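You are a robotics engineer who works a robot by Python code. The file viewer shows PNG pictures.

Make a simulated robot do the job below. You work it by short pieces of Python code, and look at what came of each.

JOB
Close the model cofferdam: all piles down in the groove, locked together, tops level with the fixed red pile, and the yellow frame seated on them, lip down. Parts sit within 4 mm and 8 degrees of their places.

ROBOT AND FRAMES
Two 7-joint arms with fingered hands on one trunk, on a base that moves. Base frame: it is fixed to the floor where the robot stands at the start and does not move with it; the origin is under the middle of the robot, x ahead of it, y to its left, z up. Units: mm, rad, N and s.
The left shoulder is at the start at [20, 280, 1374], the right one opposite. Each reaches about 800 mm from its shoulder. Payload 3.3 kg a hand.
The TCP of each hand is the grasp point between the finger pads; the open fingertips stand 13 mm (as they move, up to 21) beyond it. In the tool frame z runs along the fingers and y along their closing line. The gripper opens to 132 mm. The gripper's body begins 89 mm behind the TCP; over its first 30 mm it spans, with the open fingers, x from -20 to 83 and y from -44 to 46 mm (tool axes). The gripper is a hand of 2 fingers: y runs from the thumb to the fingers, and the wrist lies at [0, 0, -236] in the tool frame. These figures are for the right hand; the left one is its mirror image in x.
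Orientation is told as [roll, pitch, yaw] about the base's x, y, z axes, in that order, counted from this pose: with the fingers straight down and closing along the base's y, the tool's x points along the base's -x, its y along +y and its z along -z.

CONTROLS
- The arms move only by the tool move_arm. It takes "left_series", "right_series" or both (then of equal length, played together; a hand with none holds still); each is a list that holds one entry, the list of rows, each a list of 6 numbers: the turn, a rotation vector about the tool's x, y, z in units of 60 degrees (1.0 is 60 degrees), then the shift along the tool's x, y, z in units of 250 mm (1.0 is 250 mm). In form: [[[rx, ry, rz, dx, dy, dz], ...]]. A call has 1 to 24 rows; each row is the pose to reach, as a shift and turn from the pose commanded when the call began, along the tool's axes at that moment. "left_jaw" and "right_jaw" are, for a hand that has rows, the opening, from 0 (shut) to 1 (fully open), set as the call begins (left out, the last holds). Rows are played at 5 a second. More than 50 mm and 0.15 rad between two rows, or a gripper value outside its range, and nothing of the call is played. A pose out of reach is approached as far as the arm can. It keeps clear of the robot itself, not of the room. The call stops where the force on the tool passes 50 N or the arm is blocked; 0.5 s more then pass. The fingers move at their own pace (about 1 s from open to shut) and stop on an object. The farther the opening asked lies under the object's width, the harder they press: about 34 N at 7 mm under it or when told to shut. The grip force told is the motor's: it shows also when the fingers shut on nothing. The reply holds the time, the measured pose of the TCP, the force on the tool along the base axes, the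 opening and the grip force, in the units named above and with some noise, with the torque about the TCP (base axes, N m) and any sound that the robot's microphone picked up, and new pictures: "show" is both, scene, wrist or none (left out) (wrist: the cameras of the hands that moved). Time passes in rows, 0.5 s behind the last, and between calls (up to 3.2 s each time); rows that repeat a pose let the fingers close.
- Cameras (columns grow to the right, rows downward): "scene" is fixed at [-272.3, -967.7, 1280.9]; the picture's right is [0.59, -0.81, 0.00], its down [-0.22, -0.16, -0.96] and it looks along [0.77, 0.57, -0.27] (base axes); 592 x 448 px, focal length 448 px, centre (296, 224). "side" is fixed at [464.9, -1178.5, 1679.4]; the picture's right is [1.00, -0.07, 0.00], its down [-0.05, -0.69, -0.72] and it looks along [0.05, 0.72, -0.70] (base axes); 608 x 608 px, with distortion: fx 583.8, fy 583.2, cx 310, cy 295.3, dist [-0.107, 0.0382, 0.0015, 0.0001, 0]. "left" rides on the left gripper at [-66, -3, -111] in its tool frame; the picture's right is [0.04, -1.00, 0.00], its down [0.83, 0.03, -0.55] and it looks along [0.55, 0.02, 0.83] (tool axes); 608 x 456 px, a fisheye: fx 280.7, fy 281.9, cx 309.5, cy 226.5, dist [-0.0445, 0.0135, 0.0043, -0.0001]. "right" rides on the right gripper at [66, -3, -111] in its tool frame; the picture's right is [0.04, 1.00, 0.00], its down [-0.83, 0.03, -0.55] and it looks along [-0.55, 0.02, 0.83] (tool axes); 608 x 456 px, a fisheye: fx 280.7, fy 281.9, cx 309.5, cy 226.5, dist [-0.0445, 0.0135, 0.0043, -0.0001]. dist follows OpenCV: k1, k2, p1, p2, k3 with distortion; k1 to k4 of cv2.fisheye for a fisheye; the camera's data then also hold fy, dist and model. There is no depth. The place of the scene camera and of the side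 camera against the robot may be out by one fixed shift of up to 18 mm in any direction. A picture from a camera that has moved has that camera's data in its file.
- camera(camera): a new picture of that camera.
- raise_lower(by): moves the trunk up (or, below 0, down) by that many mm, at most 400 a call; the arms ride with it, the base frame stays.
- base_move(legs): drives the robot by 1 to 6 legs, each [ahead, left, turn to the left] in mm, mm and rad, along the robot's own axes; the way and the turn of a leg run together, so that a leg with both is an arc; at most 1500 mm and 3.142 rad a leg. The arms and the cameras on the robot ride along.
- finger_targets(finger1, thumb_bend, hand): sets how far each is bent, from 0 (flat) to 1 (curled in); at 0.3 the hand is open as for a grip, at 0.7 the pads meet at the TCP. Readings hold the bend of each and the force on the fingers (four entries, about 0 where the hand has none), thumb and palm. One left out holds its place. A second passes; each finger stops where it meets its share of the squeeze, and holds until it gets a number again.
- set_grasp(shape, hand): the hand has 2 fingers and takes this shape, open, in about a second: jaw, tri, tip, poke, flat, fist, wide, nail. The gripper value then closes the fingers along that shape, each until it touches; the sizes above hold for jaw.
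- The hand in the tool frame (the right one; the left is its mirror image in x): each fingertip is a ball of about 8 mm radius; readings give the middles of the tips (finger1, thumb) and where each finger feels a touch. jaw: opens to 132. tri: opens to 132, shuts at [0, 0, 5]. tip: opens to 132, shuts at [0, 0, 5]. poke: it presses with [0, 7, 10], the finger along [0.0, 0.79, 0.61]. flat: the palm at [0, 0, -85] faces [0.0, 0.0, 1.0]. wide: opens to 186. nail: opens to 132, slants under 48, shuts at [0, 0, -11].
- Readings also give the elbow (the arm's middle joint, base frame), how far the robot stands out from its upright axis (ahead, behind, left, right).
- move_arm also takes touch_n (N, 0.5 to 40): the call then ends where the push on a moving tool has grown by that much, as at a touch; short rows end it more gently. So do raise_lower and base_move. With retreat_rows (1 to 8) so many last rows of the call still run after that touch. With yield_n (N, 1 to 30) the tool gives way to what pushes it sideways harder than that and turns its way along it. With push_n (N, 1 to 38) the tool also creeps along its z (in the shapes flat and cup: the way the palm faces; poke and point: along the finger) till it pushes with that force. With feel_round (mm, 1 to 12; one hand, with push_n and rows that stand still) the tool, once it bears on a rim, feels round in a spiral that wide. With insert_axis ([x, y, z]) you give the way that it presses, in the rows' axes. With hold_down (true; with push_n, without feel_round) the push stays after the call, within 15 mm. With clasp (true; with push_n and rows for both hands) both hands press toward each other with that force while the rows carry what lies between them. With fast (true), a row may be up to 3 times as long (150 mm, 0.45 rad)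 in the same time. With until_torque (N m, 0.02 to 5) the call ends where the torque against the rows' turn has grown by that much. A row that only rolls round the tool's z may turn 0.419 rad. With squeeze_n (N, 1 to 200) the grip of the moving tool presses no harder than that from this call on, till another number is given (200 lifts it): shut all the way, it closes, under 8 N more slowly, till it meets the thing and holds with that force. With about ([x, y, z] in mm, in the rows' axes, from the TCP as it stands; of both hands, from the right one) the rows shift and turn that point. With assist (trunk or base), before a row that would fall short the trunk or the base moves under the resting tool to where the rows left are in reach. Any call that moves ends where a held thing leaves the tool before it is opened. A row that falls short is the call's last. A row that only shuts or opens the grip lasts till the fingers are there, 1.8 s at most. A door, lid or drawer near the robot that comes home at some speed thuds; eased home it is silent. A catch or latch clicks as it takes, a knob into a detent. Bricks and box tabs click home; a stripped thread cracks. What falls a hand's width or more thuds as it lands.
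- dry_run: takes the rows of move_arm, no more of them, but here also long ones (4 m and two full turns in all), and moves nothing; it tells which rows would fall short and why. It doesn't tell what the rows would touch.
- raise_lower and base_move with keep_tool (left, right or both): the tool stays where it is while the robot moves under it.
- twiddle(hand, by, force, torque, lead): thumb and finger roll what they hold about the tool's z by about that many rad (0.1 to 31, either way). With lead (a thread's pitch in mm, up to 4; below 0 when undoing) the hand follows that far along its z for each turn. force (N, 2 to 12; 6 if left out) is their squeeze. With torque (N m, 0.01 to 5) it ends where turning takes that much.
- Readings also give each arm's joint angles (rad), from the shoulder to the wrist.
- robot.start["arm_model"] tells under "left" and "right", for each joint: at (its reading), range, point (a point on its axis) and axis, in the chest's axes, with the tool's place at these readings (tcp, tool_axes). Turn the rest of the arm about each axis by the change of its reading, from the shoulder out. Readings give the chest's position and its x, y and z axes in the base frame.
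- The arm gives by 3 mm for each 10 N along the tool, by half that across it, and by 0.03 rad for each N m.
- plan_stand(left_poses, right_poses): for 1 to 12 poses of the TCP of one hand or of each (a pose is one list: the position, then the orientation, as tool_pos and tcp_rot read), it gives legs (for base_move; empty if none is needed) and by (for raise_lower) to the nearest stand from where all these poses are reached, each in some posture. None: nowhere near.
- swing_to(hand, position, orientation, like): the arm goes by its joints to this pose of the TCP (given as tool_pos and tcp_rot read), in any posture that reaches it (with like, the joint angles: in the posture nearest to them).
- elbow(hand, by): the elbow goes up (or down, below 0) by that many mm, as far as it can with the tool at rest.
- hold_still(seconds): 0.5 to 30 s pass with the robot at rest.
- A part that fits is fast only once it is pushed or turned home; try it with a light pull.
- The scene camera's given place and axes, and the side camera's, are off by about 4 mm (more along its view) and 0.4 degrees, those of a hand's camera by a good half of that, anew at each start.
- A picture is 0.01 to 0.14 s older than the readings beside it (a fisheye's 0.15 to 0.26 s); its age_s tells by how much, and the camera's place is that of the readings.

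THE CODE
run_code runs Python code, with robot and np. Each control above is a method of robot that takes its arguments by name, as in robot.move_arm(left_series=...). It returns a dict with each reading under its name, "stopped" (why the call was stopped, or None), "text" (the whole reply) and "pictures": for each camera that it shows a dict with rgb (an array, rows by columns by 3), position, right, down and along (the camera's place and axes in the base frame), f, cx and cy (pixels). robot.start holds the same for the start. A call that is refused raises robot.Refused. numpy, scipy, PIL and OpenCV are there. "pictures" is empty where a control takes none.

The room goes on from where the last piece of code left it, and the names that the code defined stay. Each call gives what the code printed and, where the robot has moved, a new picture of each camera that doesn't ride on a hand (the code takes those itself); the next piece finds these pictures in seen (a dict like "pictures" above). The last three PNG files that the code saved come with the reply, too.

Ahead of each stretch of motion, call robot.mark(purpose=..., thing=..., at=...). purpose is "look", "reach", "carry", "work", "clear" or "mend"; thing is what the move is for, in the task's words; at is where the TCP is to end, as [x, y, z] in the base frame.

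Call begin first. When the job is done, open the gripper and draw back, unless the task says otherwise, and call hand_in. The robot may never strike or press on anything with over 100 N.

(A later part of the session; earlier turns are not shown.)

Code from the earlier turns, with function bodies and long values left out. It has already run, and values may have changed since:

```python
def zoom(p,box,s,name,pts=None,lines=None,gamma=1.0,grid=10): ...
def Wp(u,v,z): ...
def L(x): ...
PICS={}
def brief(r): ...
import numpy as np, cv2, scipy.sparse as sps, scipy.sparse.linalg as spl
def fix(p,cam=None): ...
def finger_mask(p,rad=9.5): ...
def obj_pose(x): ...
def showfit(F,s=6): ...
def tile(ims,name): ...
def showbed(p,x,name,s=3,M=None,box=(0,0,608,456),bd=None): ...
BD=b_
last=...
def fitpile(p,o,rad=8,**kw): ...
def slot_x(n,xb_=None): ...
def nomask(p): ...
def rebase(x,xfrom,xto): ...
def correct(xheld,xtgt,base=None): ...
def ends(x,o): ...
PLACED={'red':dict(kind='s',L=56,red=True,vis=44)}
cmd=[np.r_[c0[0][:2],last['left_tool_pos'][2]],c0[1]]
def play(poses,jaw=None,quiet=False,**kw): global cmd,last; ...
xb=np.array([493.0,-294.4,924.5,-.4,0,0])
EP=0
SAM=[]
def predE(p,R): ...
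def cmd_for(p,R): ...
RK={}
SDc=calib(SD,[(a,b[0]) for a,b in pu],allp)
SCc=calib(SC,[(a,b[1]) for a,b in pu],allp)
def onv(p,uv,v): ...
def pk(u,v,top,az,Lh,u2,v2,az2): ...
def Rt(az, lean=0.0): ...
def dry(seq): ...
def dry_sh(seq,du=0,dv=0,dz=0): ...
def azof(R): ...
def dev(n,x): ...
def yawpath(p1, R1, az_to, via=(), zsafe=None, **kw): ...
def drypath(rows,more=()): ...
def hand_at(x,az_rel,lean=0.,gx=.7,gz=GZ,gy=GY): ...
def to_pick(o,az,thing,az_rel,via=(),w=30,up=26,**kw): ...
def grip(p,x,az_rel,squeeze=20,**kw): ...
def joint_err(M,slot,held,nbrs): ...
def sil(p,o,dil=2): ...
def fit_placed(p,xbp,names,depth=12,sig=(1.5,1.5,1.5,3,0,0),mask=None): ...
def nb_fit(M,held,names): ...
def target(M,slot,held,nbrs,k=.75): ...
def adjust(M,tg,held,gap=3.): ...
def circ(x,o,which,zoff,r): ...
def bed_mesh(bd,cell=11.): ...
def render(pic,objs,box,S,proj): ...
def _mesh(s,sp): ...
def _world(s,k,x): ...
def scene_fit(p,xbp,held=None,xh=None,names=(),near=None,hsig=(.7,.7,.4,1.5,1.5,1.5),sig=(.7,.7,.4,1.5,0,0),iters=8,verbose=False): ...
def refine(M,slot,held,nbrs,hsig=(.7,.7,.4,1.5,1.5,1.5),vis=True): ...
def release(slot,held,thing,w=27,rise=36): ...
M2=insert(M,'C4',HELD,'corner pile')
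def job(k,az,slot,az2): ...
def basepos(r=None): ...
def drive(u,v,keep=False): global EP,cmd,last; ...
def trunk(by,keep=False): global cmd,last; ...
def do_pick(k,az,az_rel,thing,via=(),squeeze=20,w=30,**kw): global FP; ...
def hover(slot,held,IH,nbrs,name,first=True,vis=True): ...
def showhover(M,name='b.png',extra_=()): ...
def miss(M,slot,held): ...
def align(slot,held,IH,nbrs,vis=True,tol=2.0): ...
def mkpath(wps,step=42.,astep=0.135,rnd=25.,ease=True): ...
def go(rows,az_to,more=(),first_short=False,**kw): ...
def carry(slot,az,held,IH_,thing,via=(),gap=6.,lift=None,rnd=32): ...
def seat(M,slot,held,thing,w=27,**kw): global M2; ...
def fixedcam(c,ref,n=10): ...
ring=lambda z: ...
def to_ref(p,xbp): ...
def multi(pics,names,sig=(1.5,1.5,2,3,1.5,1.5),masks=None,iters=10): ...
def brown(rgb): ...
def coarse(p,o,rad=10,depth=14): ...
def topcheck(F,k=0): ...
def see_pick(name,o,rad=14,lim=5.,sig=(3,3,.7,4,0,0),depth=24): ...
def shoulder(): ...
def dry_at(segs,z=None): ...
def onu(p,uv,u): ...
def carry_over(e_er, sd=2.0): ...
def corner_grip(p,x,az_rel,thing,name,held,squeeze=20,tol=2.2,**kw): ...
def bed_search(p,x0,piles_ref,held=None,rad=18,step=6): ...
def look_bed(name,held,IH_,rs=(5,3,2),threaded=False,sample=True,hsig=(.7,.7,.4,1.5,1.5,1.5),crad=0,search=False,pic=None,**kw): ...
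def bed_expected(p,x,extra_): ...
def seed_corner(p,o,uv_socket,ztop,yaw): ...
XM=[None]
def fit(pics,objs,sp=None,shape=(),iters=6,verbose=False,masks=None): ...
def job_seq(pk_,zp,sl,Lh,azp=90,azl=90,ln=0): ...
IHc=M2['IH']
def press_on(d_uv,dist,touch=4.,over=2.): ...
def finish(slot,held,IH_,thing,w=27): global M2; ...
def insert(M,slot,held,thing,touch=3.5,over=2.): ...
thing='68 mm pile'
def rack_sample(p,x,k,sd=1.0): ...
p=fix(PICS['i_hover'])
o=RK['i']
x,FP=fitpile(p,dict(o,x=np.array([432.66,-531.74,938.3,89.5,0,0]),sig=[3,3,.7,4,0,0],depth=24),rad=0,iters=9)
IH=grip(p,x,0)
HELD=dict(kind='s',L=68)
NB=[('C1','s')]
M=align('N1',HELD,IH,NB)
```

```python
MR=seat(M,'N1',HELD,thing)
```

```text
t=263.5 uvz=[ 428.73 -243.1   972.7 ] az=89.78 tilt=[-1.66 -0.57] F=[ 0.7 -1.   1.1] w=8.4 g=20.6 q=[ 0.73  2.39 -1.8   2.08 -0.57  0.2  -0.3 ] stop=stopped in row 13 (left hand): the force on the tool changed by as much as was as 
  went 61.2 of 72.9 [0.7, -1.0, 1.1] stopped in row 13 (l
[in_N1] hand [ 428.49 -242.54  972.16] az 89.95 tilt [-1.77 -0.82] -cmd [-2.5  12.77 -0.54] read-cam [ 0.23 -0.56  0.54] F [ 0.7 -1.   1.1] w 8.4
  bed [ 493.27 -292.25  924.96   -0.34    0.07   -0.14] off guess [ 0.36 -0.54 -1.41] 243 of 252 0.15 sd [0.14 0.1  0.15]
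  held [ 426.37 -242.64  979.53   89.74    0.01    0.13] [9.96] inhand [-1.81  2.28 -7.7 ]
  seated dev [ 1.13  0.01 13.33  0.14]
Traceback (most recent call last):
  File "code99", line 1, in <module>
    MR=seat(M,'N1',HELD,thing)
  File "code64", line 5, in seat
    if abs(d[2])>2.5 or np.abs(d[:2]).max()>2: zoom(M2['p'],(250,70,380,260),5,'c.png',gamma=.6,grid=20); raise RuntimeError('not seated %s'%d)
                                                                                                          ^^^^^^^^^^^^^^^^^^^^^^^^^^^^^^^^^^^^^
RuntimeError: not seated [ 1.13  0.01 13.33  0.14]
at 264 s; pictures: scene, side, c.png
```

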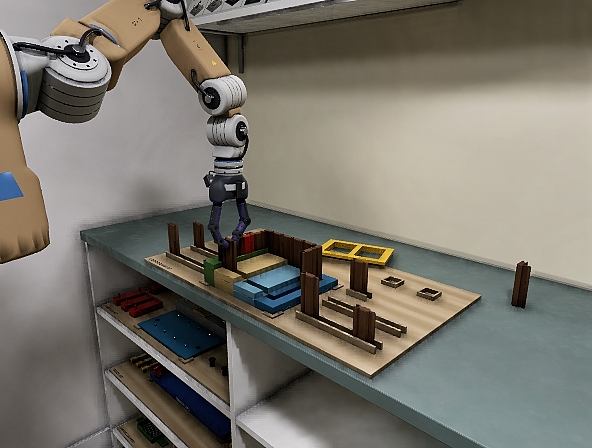

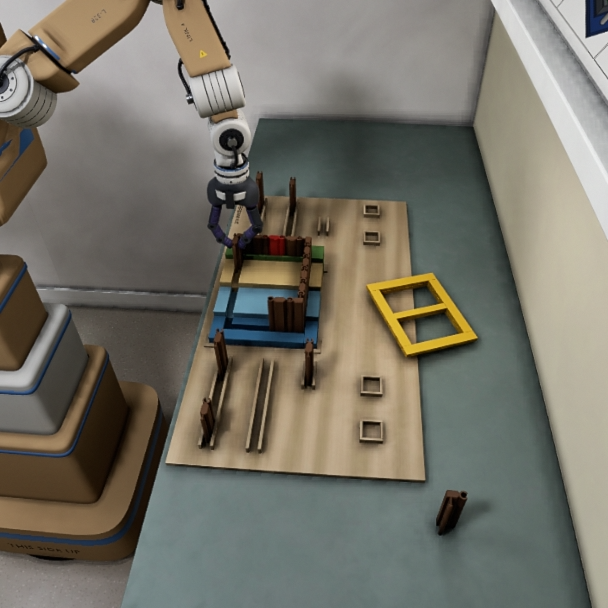

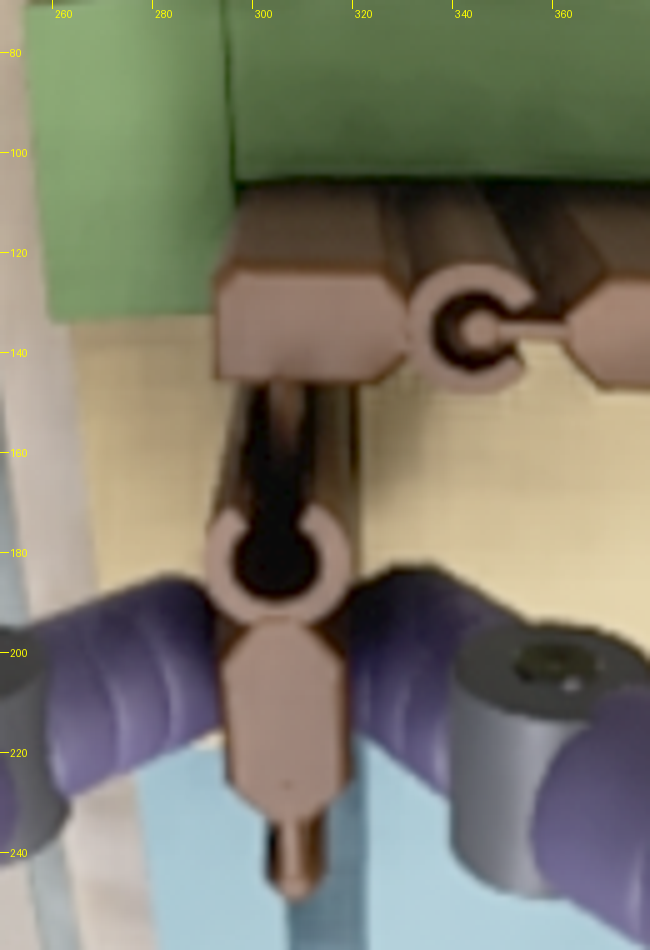

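```python
IHc=M2['IH']
M3=look_bed('N1_rim',HELD,IHc,threaded=True,sample=False); print(last['left_contact_force'],last['left_torque'])
S=fixedcam('side',SDc,n=16); C=fixedcam('scene',SCc,n=16)
pr=to_ref(M3['p'],M3['xbp'])
objs=[dict(kind='bed',L=0,x=xb,fit=False)]+[dict(kind=PLACED[n]['kind'],L=PLACED[n]['L'],x=PLACED[n]['x'],sig=[.5,.5,.3,1,0,0],placed=True,fit=n=='C1',name=n) for n in ('C1','G1','red')]+[dict(HELD,x=M3['xh'],sig=[1,1,1,2,2,2],layer=0)]
fm=finger_mask(M3['p'],8.)&~sil(M3['p'],dict(HELD,x=rebase(M3['xh'],xb,M3['xbp'])),4)
F=fit([nomask(pr)],objs,masks=[fm],iters=10); print(dev('C1',F['x'][1]),dev('N1',F['x'][-1]),F['x'][-1],F['sd'][-1],F['rms']); print(ends(F['x'][-1],HELD),ends(slot_x('N1'),HELD))
tile(showfit(F,6),'b.png')
tile([zoom(S,(215,225,265,290),12,'a.png',gamma=.6),zoom(C,(205,225,255,290),12,'a.png',gamma=.6)],'a.png')
showbed(M3['p'],M3['xbp'],'c.png',6,M3['B']['M'],box=(230,90,400,280))
```

```text
[N1_rim] hand [ 428.41 -242.52  972.13] az 89.95 tilt [-1.76 -0.8 ] -cmd [-2.58 12.78 -0.57] read-cam [ 0.32 -0.58  0.57] F [ 0.2 -1.   0.6] w 8.4
  bed [ 493.27 -292.27  924.86   -0.33    0.05   -0.2 ] off guess [ 0.44 -0.58 -1.49] 242 of 251 0.15 sd [0.13 0.1  0.15]
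  held [ 426.36 -242.52  979.73   89.7     0.06    0.1 ] [9.08] inhand [-1.9   2.27 -7.74]
[0.2, -1.0, 0.6] [-0.01, 0.01, 0.0]
[ 0.22  0.53 -0.09 -2.17] [ 1.09  0.04 13.33  0.11] [ 426.33 -242.68  979.53   89.71    0.68    0.77] [0.04 0.22 0.38 0.13 0.29 0.44] [6.48]
{'bt': array([ 426.25, -259.35,  979.75]), 'st': array([ 426.42, -226.02,  979.31]), 'bb': array([ 425.44, -260.25,  911.76]), 'sb': array([ 425.61, -226.93,  911.32])} {'bt': array([ 426.25, -260.44,  966.2 ]), 'st': array([ 426.49, -227.11,  966.2 ]), 'bb': array([ 426.25, -260.44,  898.2 ]), 'sb': array([ 426.49, -227.11,  898.2 ])}
at 264 s; pictures: scene, side, b.png, a.png, c.png
```

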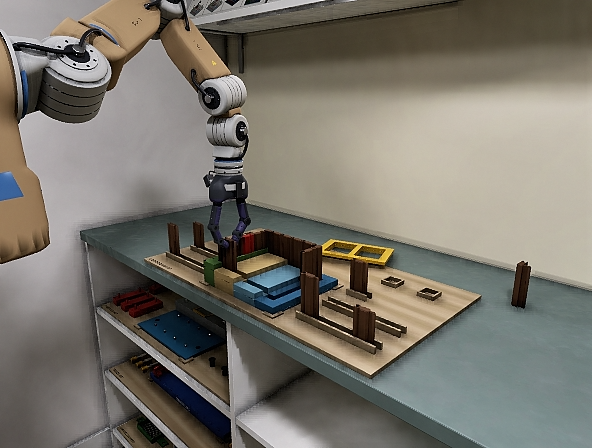

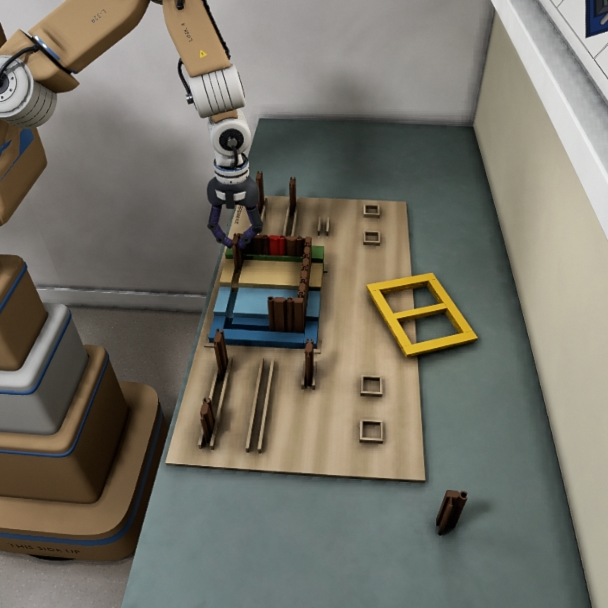

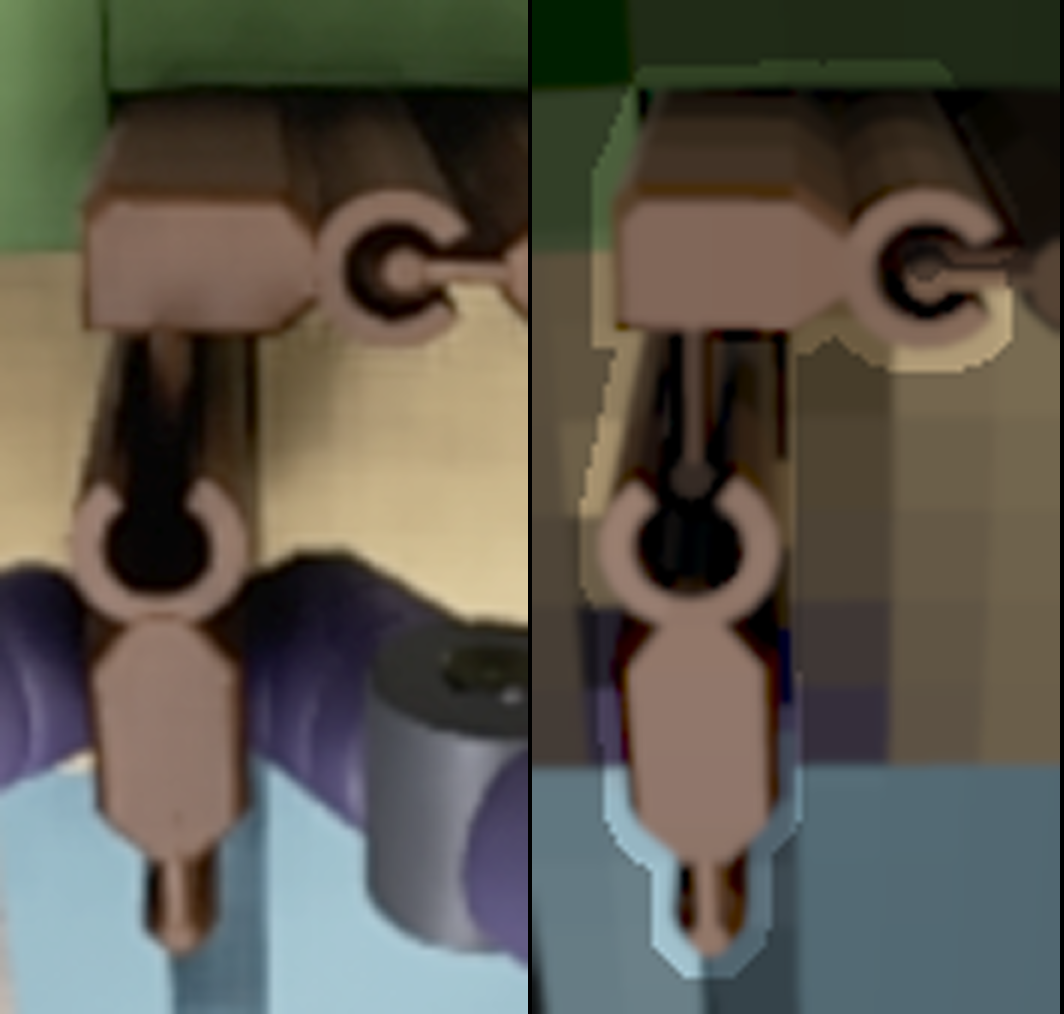

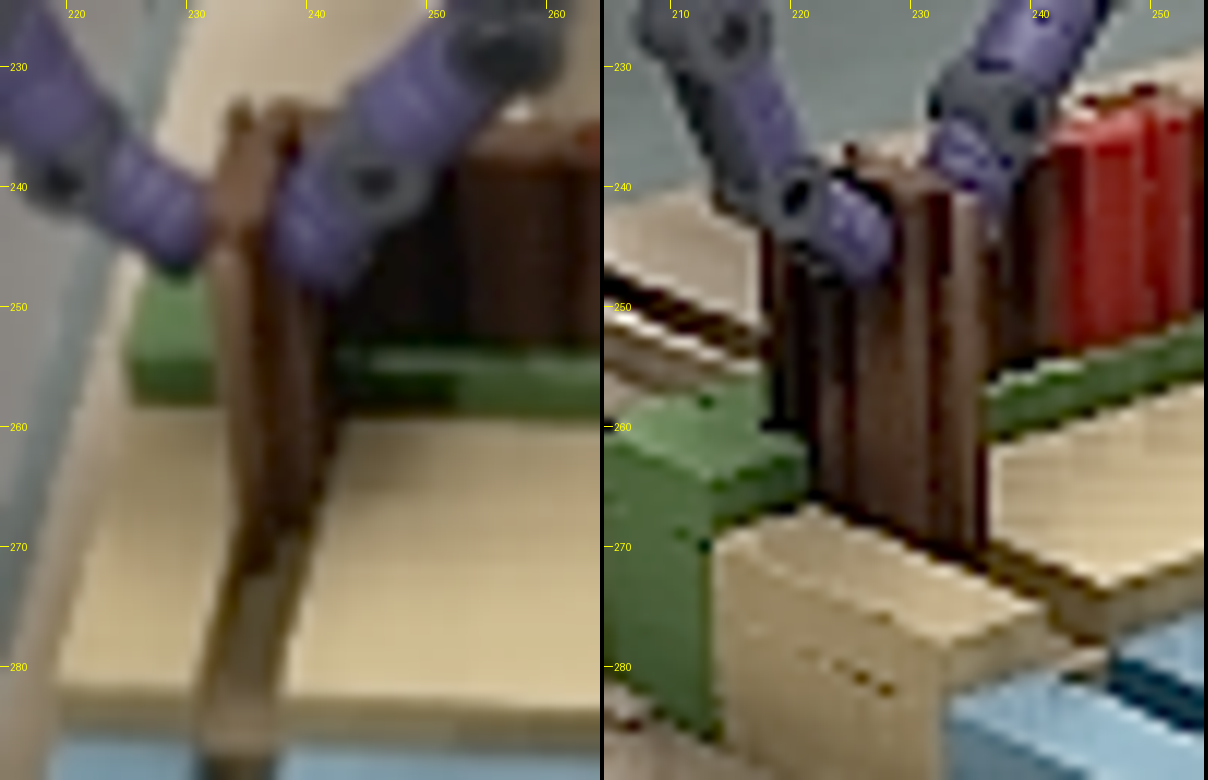

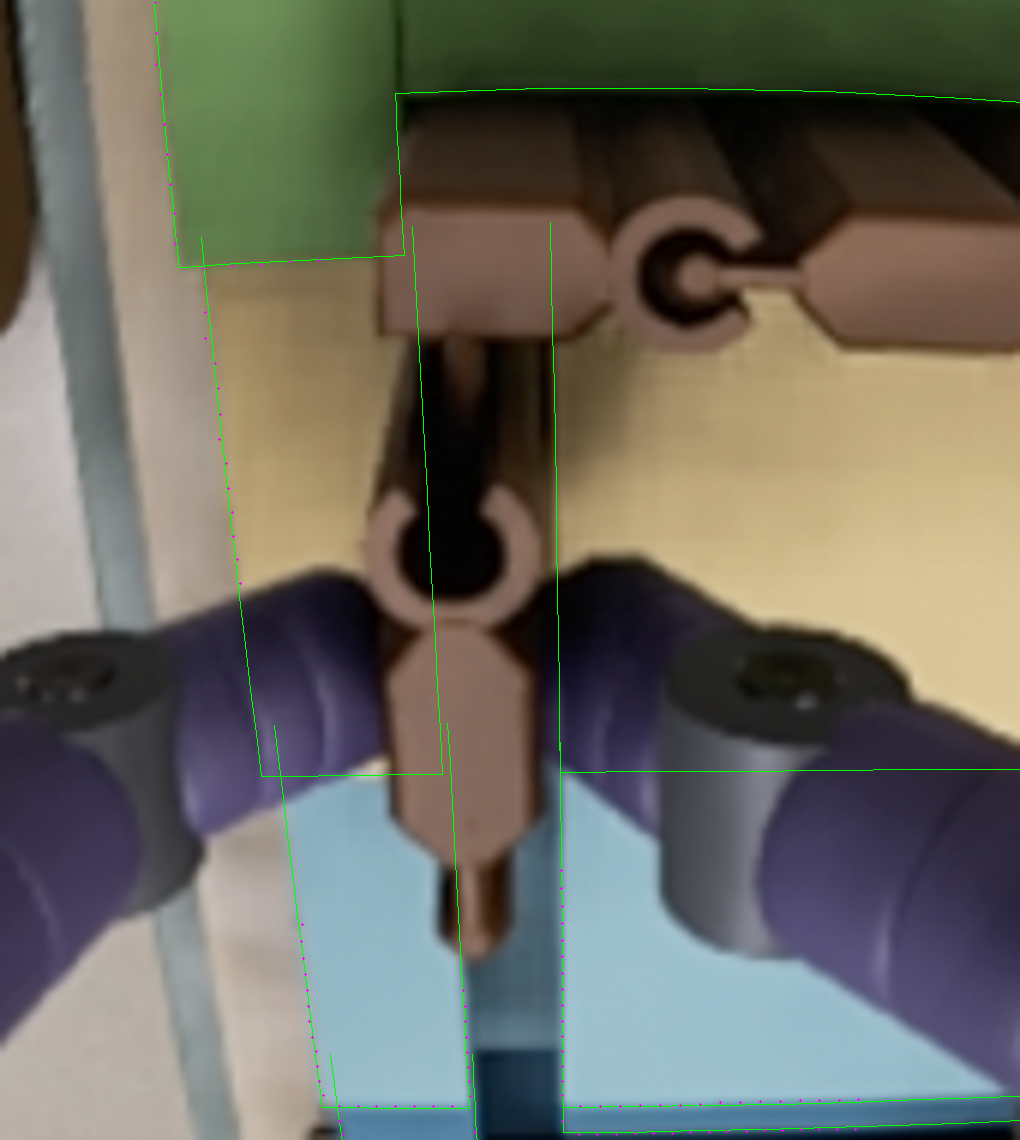

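```python
robot.mark(purpose='carry',thing=thing,at=L(cmd[0]-[0,0,13]))
press_on((.8,-.5),13.3)
MR=finish('N1',HELD,IHc,thing)
```

```text
t=265.4 uvz=[ 429.43 -243.1   972.4 ] az=89.84 tilt=[-1.83 -0.62] F=[-0.2 -0.1  1.2] w=8.4 g=20.1 q=[ 0.73  2.39 -1.8   2.08 -0.57  0.2  -0.3 ] stop=stopped in row 4 (left hand): the force on the tool changed by as much as was ask 
  went 0.0 of 13.3 [-0.2, -0.1, 1.2] stopped in row 4 (le
[in_N1] hand [ 431.44 -242.67  971.24] az 89.90 tilt [-1.8 -0.8] -cmd [ 0.45 12.64 -1.46] read-cam [-2.   -0.44  1.16] F [-0.2 -0.1  1.2] w 8.4
  bed [ 496.   -291.18  924.4    -0.36    0.12   -0.07] off guess [ 0.15  0.65 -1.07] 247 of 251 0.16 sd [0.13 0.1  0.14]
  held [ 426.52 -244.24  978.8    89.76   -0.03    0.16] [9.4] inhand [-1.38  2.25 -7.43]
  seated dev [-0.47 -0.15 12.6   0.16]
Traceback (most recent call last):
  File "code101", line 3, in <module>
    MR=finish('N1',HELD,IHc,thing)
  File "code96", line 7, in finish
    if abs(d[2])>2.5 or np.abs(d[:2]).max()>2: zoom(M2['p'],(250,70,380,260),5,'c.png',gamma=.6,grid=20); raise RuntimeError('not seated %s'%d)
                                                                                                          ^^^^^^^^^^^^^^^^^^^^^^^^^^^^^^^^^^^^^
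RuntimeError: not seated [-0.47 -0.15 12.6   0.16]
at 265 s; pictures: scene, side, c.png
```

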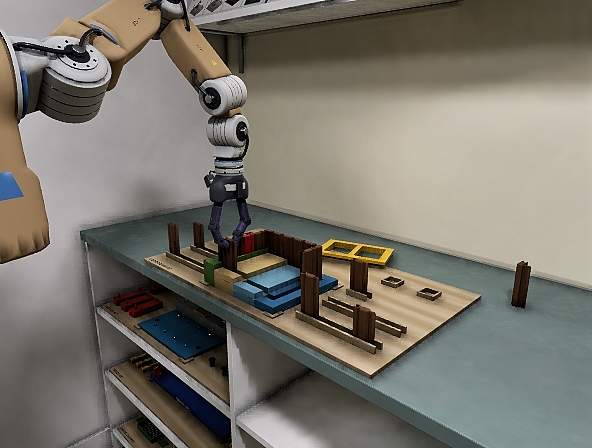

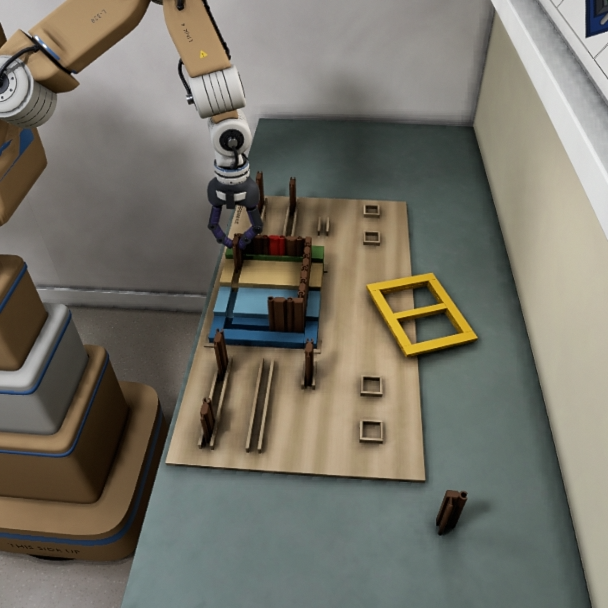

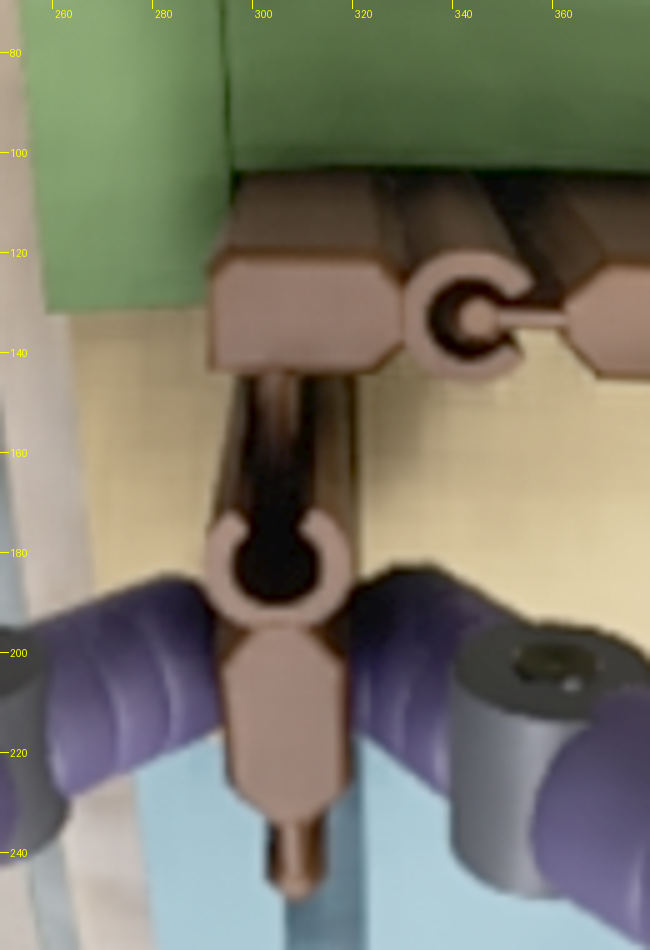

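```python
M3=look_bed('N1_rim2',HELD,IHc,threaded=True,sample=False,settle=1.0); print(last['left_contact_force'],last['left_torque'])
S=fixedcam('side',SDc,n=24); C=fixedcam('scene',SCc,n=24)
pr=to_ref(M3['p'],M3['xbp'])
objs=[dict(kind='bed',L=0,x=xb,fit=False)]+[dict(kind=PLACED[n]['kind'],L=PLACED[n]['L'],x=PLACED[n]['x'],sig=[.5,.5,.3,1,0,0],placed=True,fit=n=='C1',name=n) for n in ('C1','G1','red')]+[dict(HELD,x=M3['xh'],sig=[1,1,1,2,2,2],layer=0)]
fm=finger_mask(M3['p'],8.)&~sil(M3['p'],dict(HELD,x=rebase(M3['xh'],xb,M3['xbp'])),4)
F=fit([nomask(pr)],objs,masks=[fm],iters=10); xh=F['x'][-1]; print(dev('C1',F['x'][1]),dev('N1',xh),xh,F['sd'][-1],F['rms']); print(ends(xh,HELD))
t,R=obj_pose(xh); tb,Rb=obj_pose(xb)
def bl(a,b,z): return tb+Rb@np.array([a,b,z])
A_,B_,gw=BD['A'],BD['B'],BD['gw']
lines=[np.array([bl(-A_+s*gw,y,-11.9) for y in np.linspace(B_-7.5,B_-76,8)]) for s in (-1,1)]
ring_=lambda cx,r,z:np.array([t+R@[cx+r*np.cos(a),r*np.sin(a),z] for a in np.linspace(0,2*np.pi,25)])
lines+=[ring_(-16.67,3.07,-68),ring_(16.67,6.03,-68),np.array([t+R@[a,b,-68] for a,b in [(-10,0),(-5.8,5.75),(7.2,5.75),(11.2,0),(7.2,-5.75),(-5.8,-5.75),(-10,0)]])]
tile([zoom(S,(222,245,252,290),18,'a.png',gamma=.6,grid=0),zoom(S,(222,245,252,290),18,'a.png',gamma=.6,lines=lines,grid=0)],'a.png')
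tile([zoom(C,(212,250,252,285),18,'b.png',gamma=.6,grid=0),zoom(C,(212,250,252,285),18,'b.png',gamma=.6,lines=lines,grid=0)],'b.png')
tile([zoom(pr,(280,125,335,200),12,'c.png',gamma=.45,grid=0),zoom(pr,(280,125,335,200),12,'c.png',gamma=.45,lines=lines,grid=0)],'c.png')
```

```text
[N1_rim2] hand [ 431.47 -242.67  971.24] az 89.91 tilt [-1.79 -0.8 ] -cmd [ 0.48 12.64 -1.46] read-cam [-1.93 -0.52  1.16] F [-0.6 -0.7  1.3] w 8.4
  bed [ 495.57 -291.85  924.14   -0.38    0.02   -0.29] off guess [-0.32 -0.02 -1.32] 243 of 250 0.16 sd [0.13 0.1  0.15]
  held [ 427.23 -243.36  979.56   89.85    0.18    0.06] [9.22] inhand [-1.7   2.21 -7.6 ]
[-0.6, -0.7, 1.3] [0.02, 0.03, 0.02]
[ 0.47  0.36 -0.01 -1.62] [ 0.35 -0.85 13.27  0.22] [ 427.23 -243.43  979.47   89.82    1.36    0.25] [0.04 0.19 0.32 0.14 0.28 0.38] [5.82]
{'bt': array([ 427.17, -260.09,  979.54]), 'st': array([ 427.28, -226.76,  979.4 ]), 'bb': array([ 425.56, -260.38,  911.56]), 'sb': array([ 425.66, -227.05,  911.42])}
at 266 s; pictures: scene, side, a.png, b.png, c.png
```

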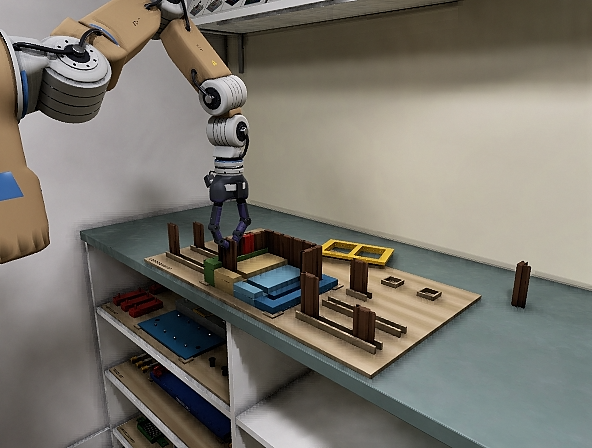

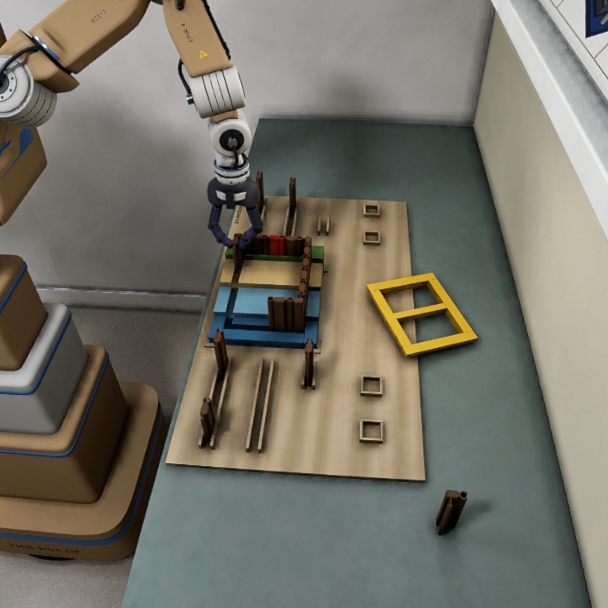

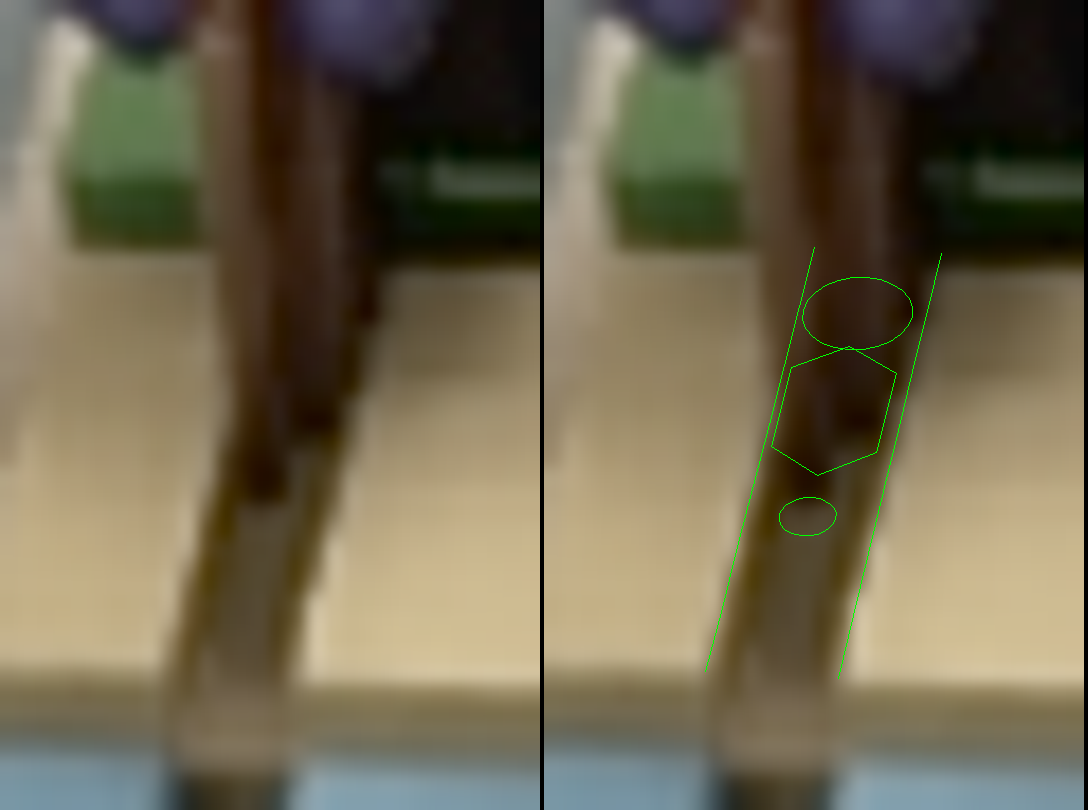

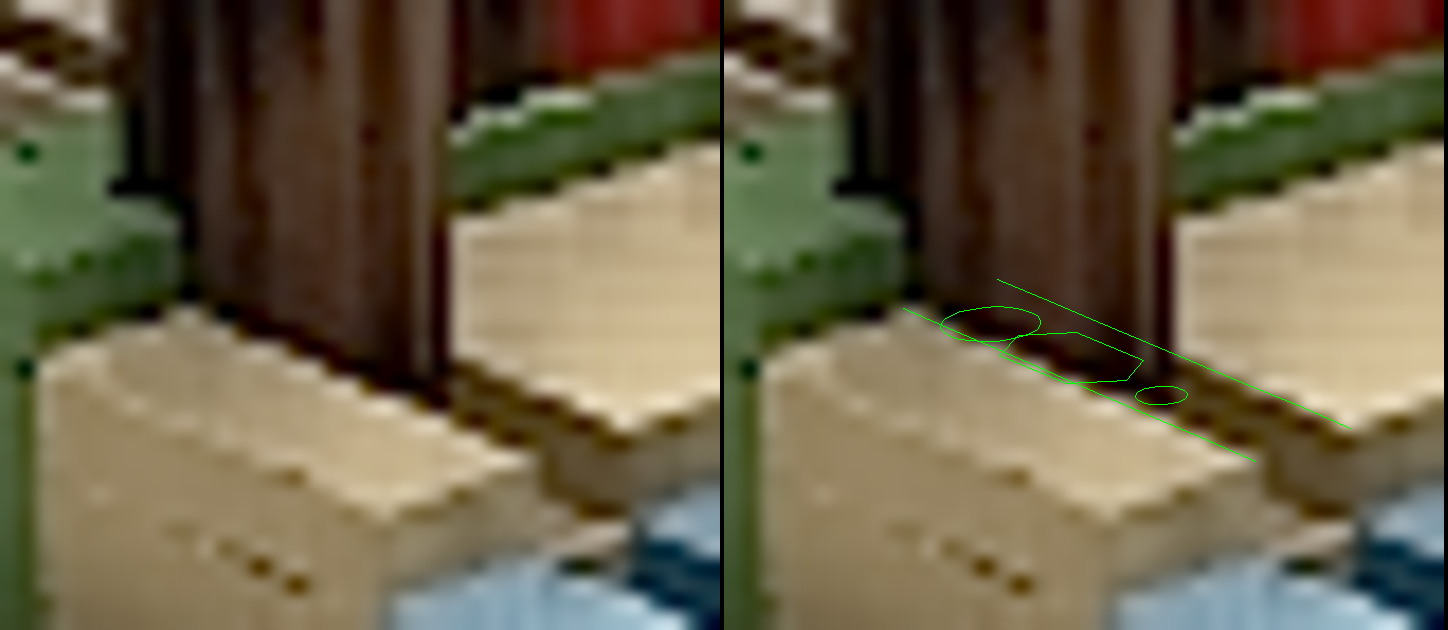

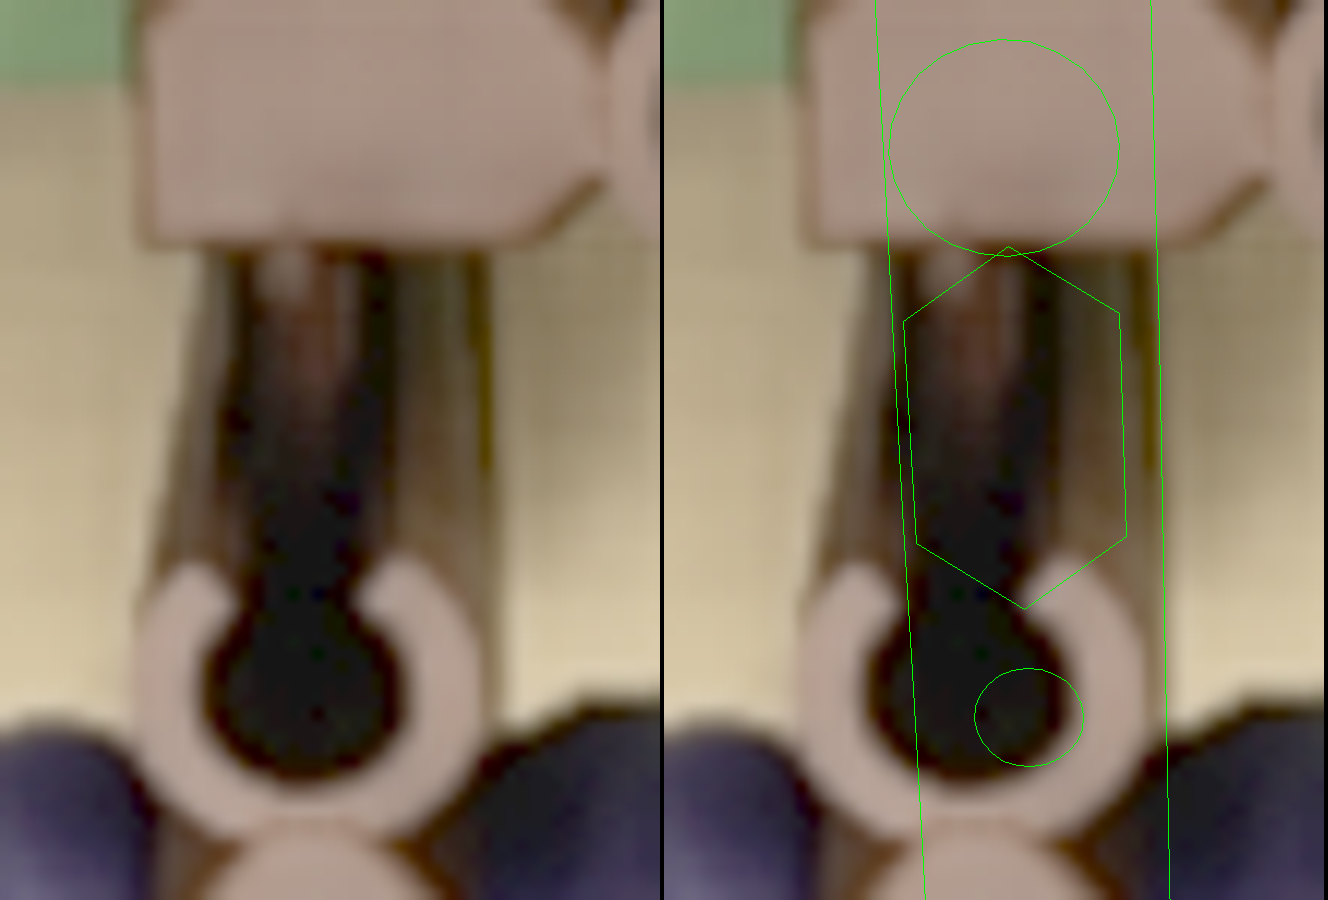

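```python
robot.mark(purpose='mend',thing=thing,at=L(cmd[0]-[0,0,13]))
c=cmd[0].copy(); ds=[-2,-2.,-1,0,1.,3.,7,11,13,14.2,15.3]
r=play([(c-[0,0,d]+Wp(.15,0,0),cmd[1]) for d in ds],touch_n=4.,quiet=True); print('went',c[2]-cmd[0][2],r['left_contact_force'],r['stopped'])
MR=finish('N1',HELD,IHc,thing)
```

```text
t=269.5 uvz=[ 428.74 -243.2   958.9 ] az=89.95 tilt=[-1.66 -0.63] F=[-0.6 -0.1  1.7] w=8.4 g=20.5 q=[ 0.75  2.35 -1.84  2.06 -0.55  0.17 -0.31] stop=stopped in row 11 (left hand): the force on the tool changed by as much as was as 
went 13.800000000000068 [-0.6, -0.1, 1.7] stopped in row 11 (left hand): the force on the tool changed by as much as was asked; the commanded pose now lies on the row's line, as far along as the tool got
[in_N1] hand [ 429.95 -243.4   957.67] az 89.87 tilt [-1.87 -0.82] -cmd [-1.19 11.91 -1.23] read-cam [-1.21  0.19  1.23] F [-0.6 -0.1  1.7] w 8.4
  bed [ 494.22 -292.67  924.17   -0.42    0.1     0.03] off guess [ 0.01 -0.07 -1.47] 244 of 254 0.10 sd [0.12 0.09 0.13]
  held [ 426.61 -243.25  965.33   89.82   -0.06    0.16] [11.6] inhand [-1.72  2.33 -7.41]
  seated dev [ 0.53 -0.24 -0.87  0.22]
[rel_N1] hand [ 431.93 -243.46  994.39] az 89.87 tilt [-1.69 -0.76] -cmd [ 0.79 11.85 -0.51] read-cam [-2.47 -1.25 -0.59] F [ 1.   0.7 -1.1] w 28.8
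  bed [ 496.02 -292.25  927.91   -0.4     0.05   -0.16] off guess [-0.19  0.32  1.43] 289 of 295 0.15 sd [0.12 0.11 0.17]
  placed N1 along,across,up,yaw [ 0.71  0.09 -0.17  0.12] [4.47]
at 272 s; pictures: scene, side, a.png
```

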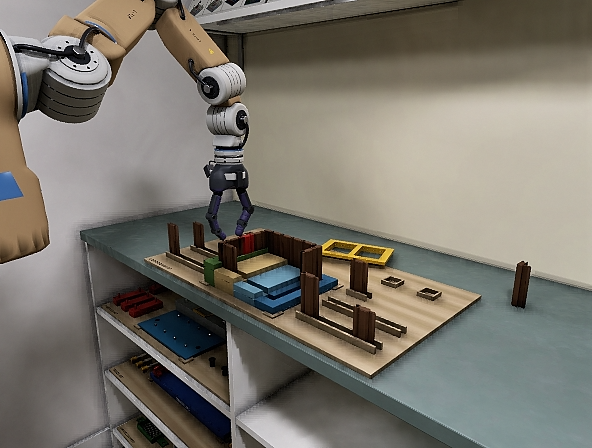

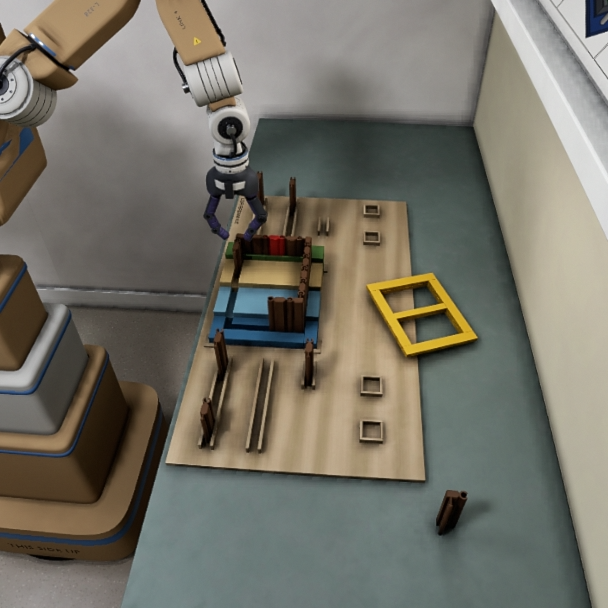

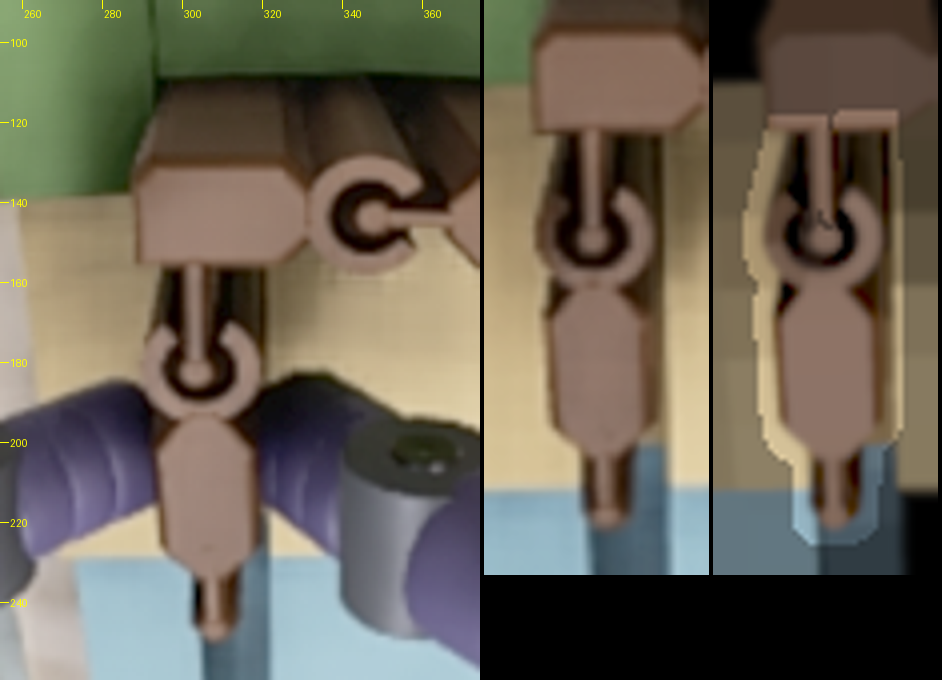

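```python
BIAS=[np.array([.4,0.])]
def insert(M,slot,held,thing,touch=3.5,over=2.):
    tg=M['tg']; gap=M['xh'][2]-tg[2]-held['L']; c=correct(M['xh'],tg+[0,0,held['L']+gap,0,0,0]); tot=held['L']+gap
    s=slot_x(slot); a=np.radians(s[3]); ex=np.array([np.cos(a),np.sin(a)]); ey=np.array([-ex[1],ex[0]]); d=(tg-s)[:2]
    back=-ey*(d@ey-np.clip(d@ey,-.15,.15))+BIAS[0]                 # to the groove's middle before the foot enters it
    if held['kind']=='c': back=back-ex*(d@ex-np.clip(d@ex,0,.4))
    ds=[0.3,gap*.35,gap*.7,gap+1,gap+4,gap+9]; n=int(np.ceil((tot-19-ds[-1])/10)); ds+=list(np.linspace(ds[-1],tot-19,n+1)[1:])+[tot-k for k in (16.2,14.6,13.2,11,7,3.5,1.5,.3,-.8,-over)]
    rows=[(c[0]-[0,0,d]+Wp(*back,0)*np.clip((d-gap-6)/15,0,1),c[1]) for d in ds]; assert len(rows)<=24; t=drypath(rows)
    if not t.startswith('every'): raise RuntimeError(t)
    robot.mark(purpose='carry',thing=thing,at=L(c[0]-[0,0,tot]))
    r=play(rows,touch_n=touch,quiet=True)
    print('  went %.1f of %.1f'%(c[0][2]-cmd[0][2],tot),r['left_contact_force'],(r['stopped'] or 'no touch')[:20])
    M2=look_bed('in_'+slot,held,M['IH'],threaded=True,settle=0); print('  seated dev',dev(slot,M2['xh'])); return M2
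def do_pick(k,az,az_rel,thing,via=(),squeeze=20,w=30,lim=6.5,**kw):
    global FP
    o=RK[k]; to_pick(o,az,thing,az_rel,via=via,w=w,**kw); p,x,F=see_pick(k+'_hover',o,lim=lim); FP=F
    if F['rms'][0]>14 or np.abs(F['sd'][0][:2]).max()>.6: tile(showfit(F),'a.png'); raise RuntimeError('doubtful pile fit')
    rack_sample(p,x,k,1.5)
    IH=grip(p,x,az_rel,squeeze,**kw); held=dict(kind=o['kind'],L=o['L'])
    if last['left_gripper_force']<5 or last['left_width']<4: raise RuntimeError('no grip')
    return held,IH
HELD,IH=do_pick('j',90,0,thing)
carry('N2',90,HELD,IH,thing,via=[(445,-470)],rnd=32)
NB=[('N1','s')]
M=align('N2',HELD,IH,NB); showhover(M,extra_=showfit(FP,4)); print(brief(last))
```

```text
t=274.5 uvz=[ 436.62 -598.19  957.8 ] az=89.67 tilt=[-0.06  0.34] F=[0.1 0.3 0.5] w=30.9 g=0.1 q=[-0.91  2.06  0.24  1.4  -0.88  0.41  0.25] stop=None 
[j_hover] hand [ 437.79 -596.3   957.42] az 89.76 tilt [-0.11  0.25] -cmd [ 3.53 11.82 -2.35] read-cam [-1.09 -1.78  0.48] F [-0.1  0.1 -0.2] w 30.9
  pile [ 433.37 -594.46  939.51   89.69    0.      0.  ] vs expected [-3.2  -1.02  1.06  0.09] [7.7] [0.03 0.17 0.34 0.13] hue 1.31
t=278.0 uvz=[ 433.28 -597.46  932.2 ] az=89.73 tilt=[0.23 0.11] F=[0.1 0.6 0.9] w=10.8 g=19.9 q=[-1.01  2.06  0.27  1.39 -0.81  0.37  0.29] stop=None 
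  tips [[-0.6, 10.7, 4.6], [0.7, -11.0, 4.9]]
t=281.5 uvz=[ 429.87 -280.03 1033.4 ] az=89.67 tilt=[0.29 0.46] F=[-0.7 -0.9 -0.7] w=10.2 g=20.2 q=[ 0.76  2.48 -1.46  2.16 -0.87  0.27 -0.19] stop=None 
[N2_h0] hand [ 431.56 -280.14 1033.91] az 89.64 tilt [0.11 0.34] -cmd [ 1.85  9.94 -1.85] read-cam [-0.62  1.08 -0.91] F [-0.4 -0.6 -0.7] w 10.2
  bed [ 494.7  -293.71  925.74   -0.42    0.11   -0.06] off guess [-2.46  0.84  0.54] 166 of 172 0.10 sd [0.17 0.09 0.22]
  held [ 429.68 -278.58 1040.54   89.39   -0.27   -0.79] [11.43] inhand [-2.11  0.29 -7.82]
  refined: held-target [ 3.59 -1.74  6.54 -0.2  -0.35 -0.64] joints [array([ 4.1 , -1.35,  6.87])] nb {'N1': array([ 0.7 ,  0.13, -0.13,  0.13])} [8.02]
[N2_h1] hand [ 426.38 -276.79 1031.26] az 89.77 tilt [-0.21 -0.65] -cmd [ 0.24 11.6  -2.09] read-cam [ 0.71 -0.81  1.24] F [-0.4 -0.2  0.3] w 10.2
  bed [ 493.39 -291.57  925.75   -0.36    0.07    0.03] off guess [-0.94  0.98  0.59] 168 of 173 0.11 sd [0.17 0.1  0.23]
  held [ 425.7  -277.16 1037.9    89.49   -0.18    0.08] [9.65] inhand [-2.18  0.28 -7.97]
  refined: held-target [-0.23 -0.28  3.76 -0.15 -0.15  0.2 ] joints [array([ 0.16, -0.78,  3.82])] nb {'N1': array([ 0.49,  0.39, -0.12,  0.02])} [7.67]
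  miss 0.52
t=283.1 uvz=[ 427.09 -277.6  1032.5 ] az=89.73 tilt=[-0.17 -0.46] F=[-0.4 -0.2  0.3] w=10.2 g=19.7 q=[ 0.78  2.5  -1.48  2.17 -0.86  0.27 -0.2 ] stop=None
at 283 s; pictures: scene, side, b.png
```

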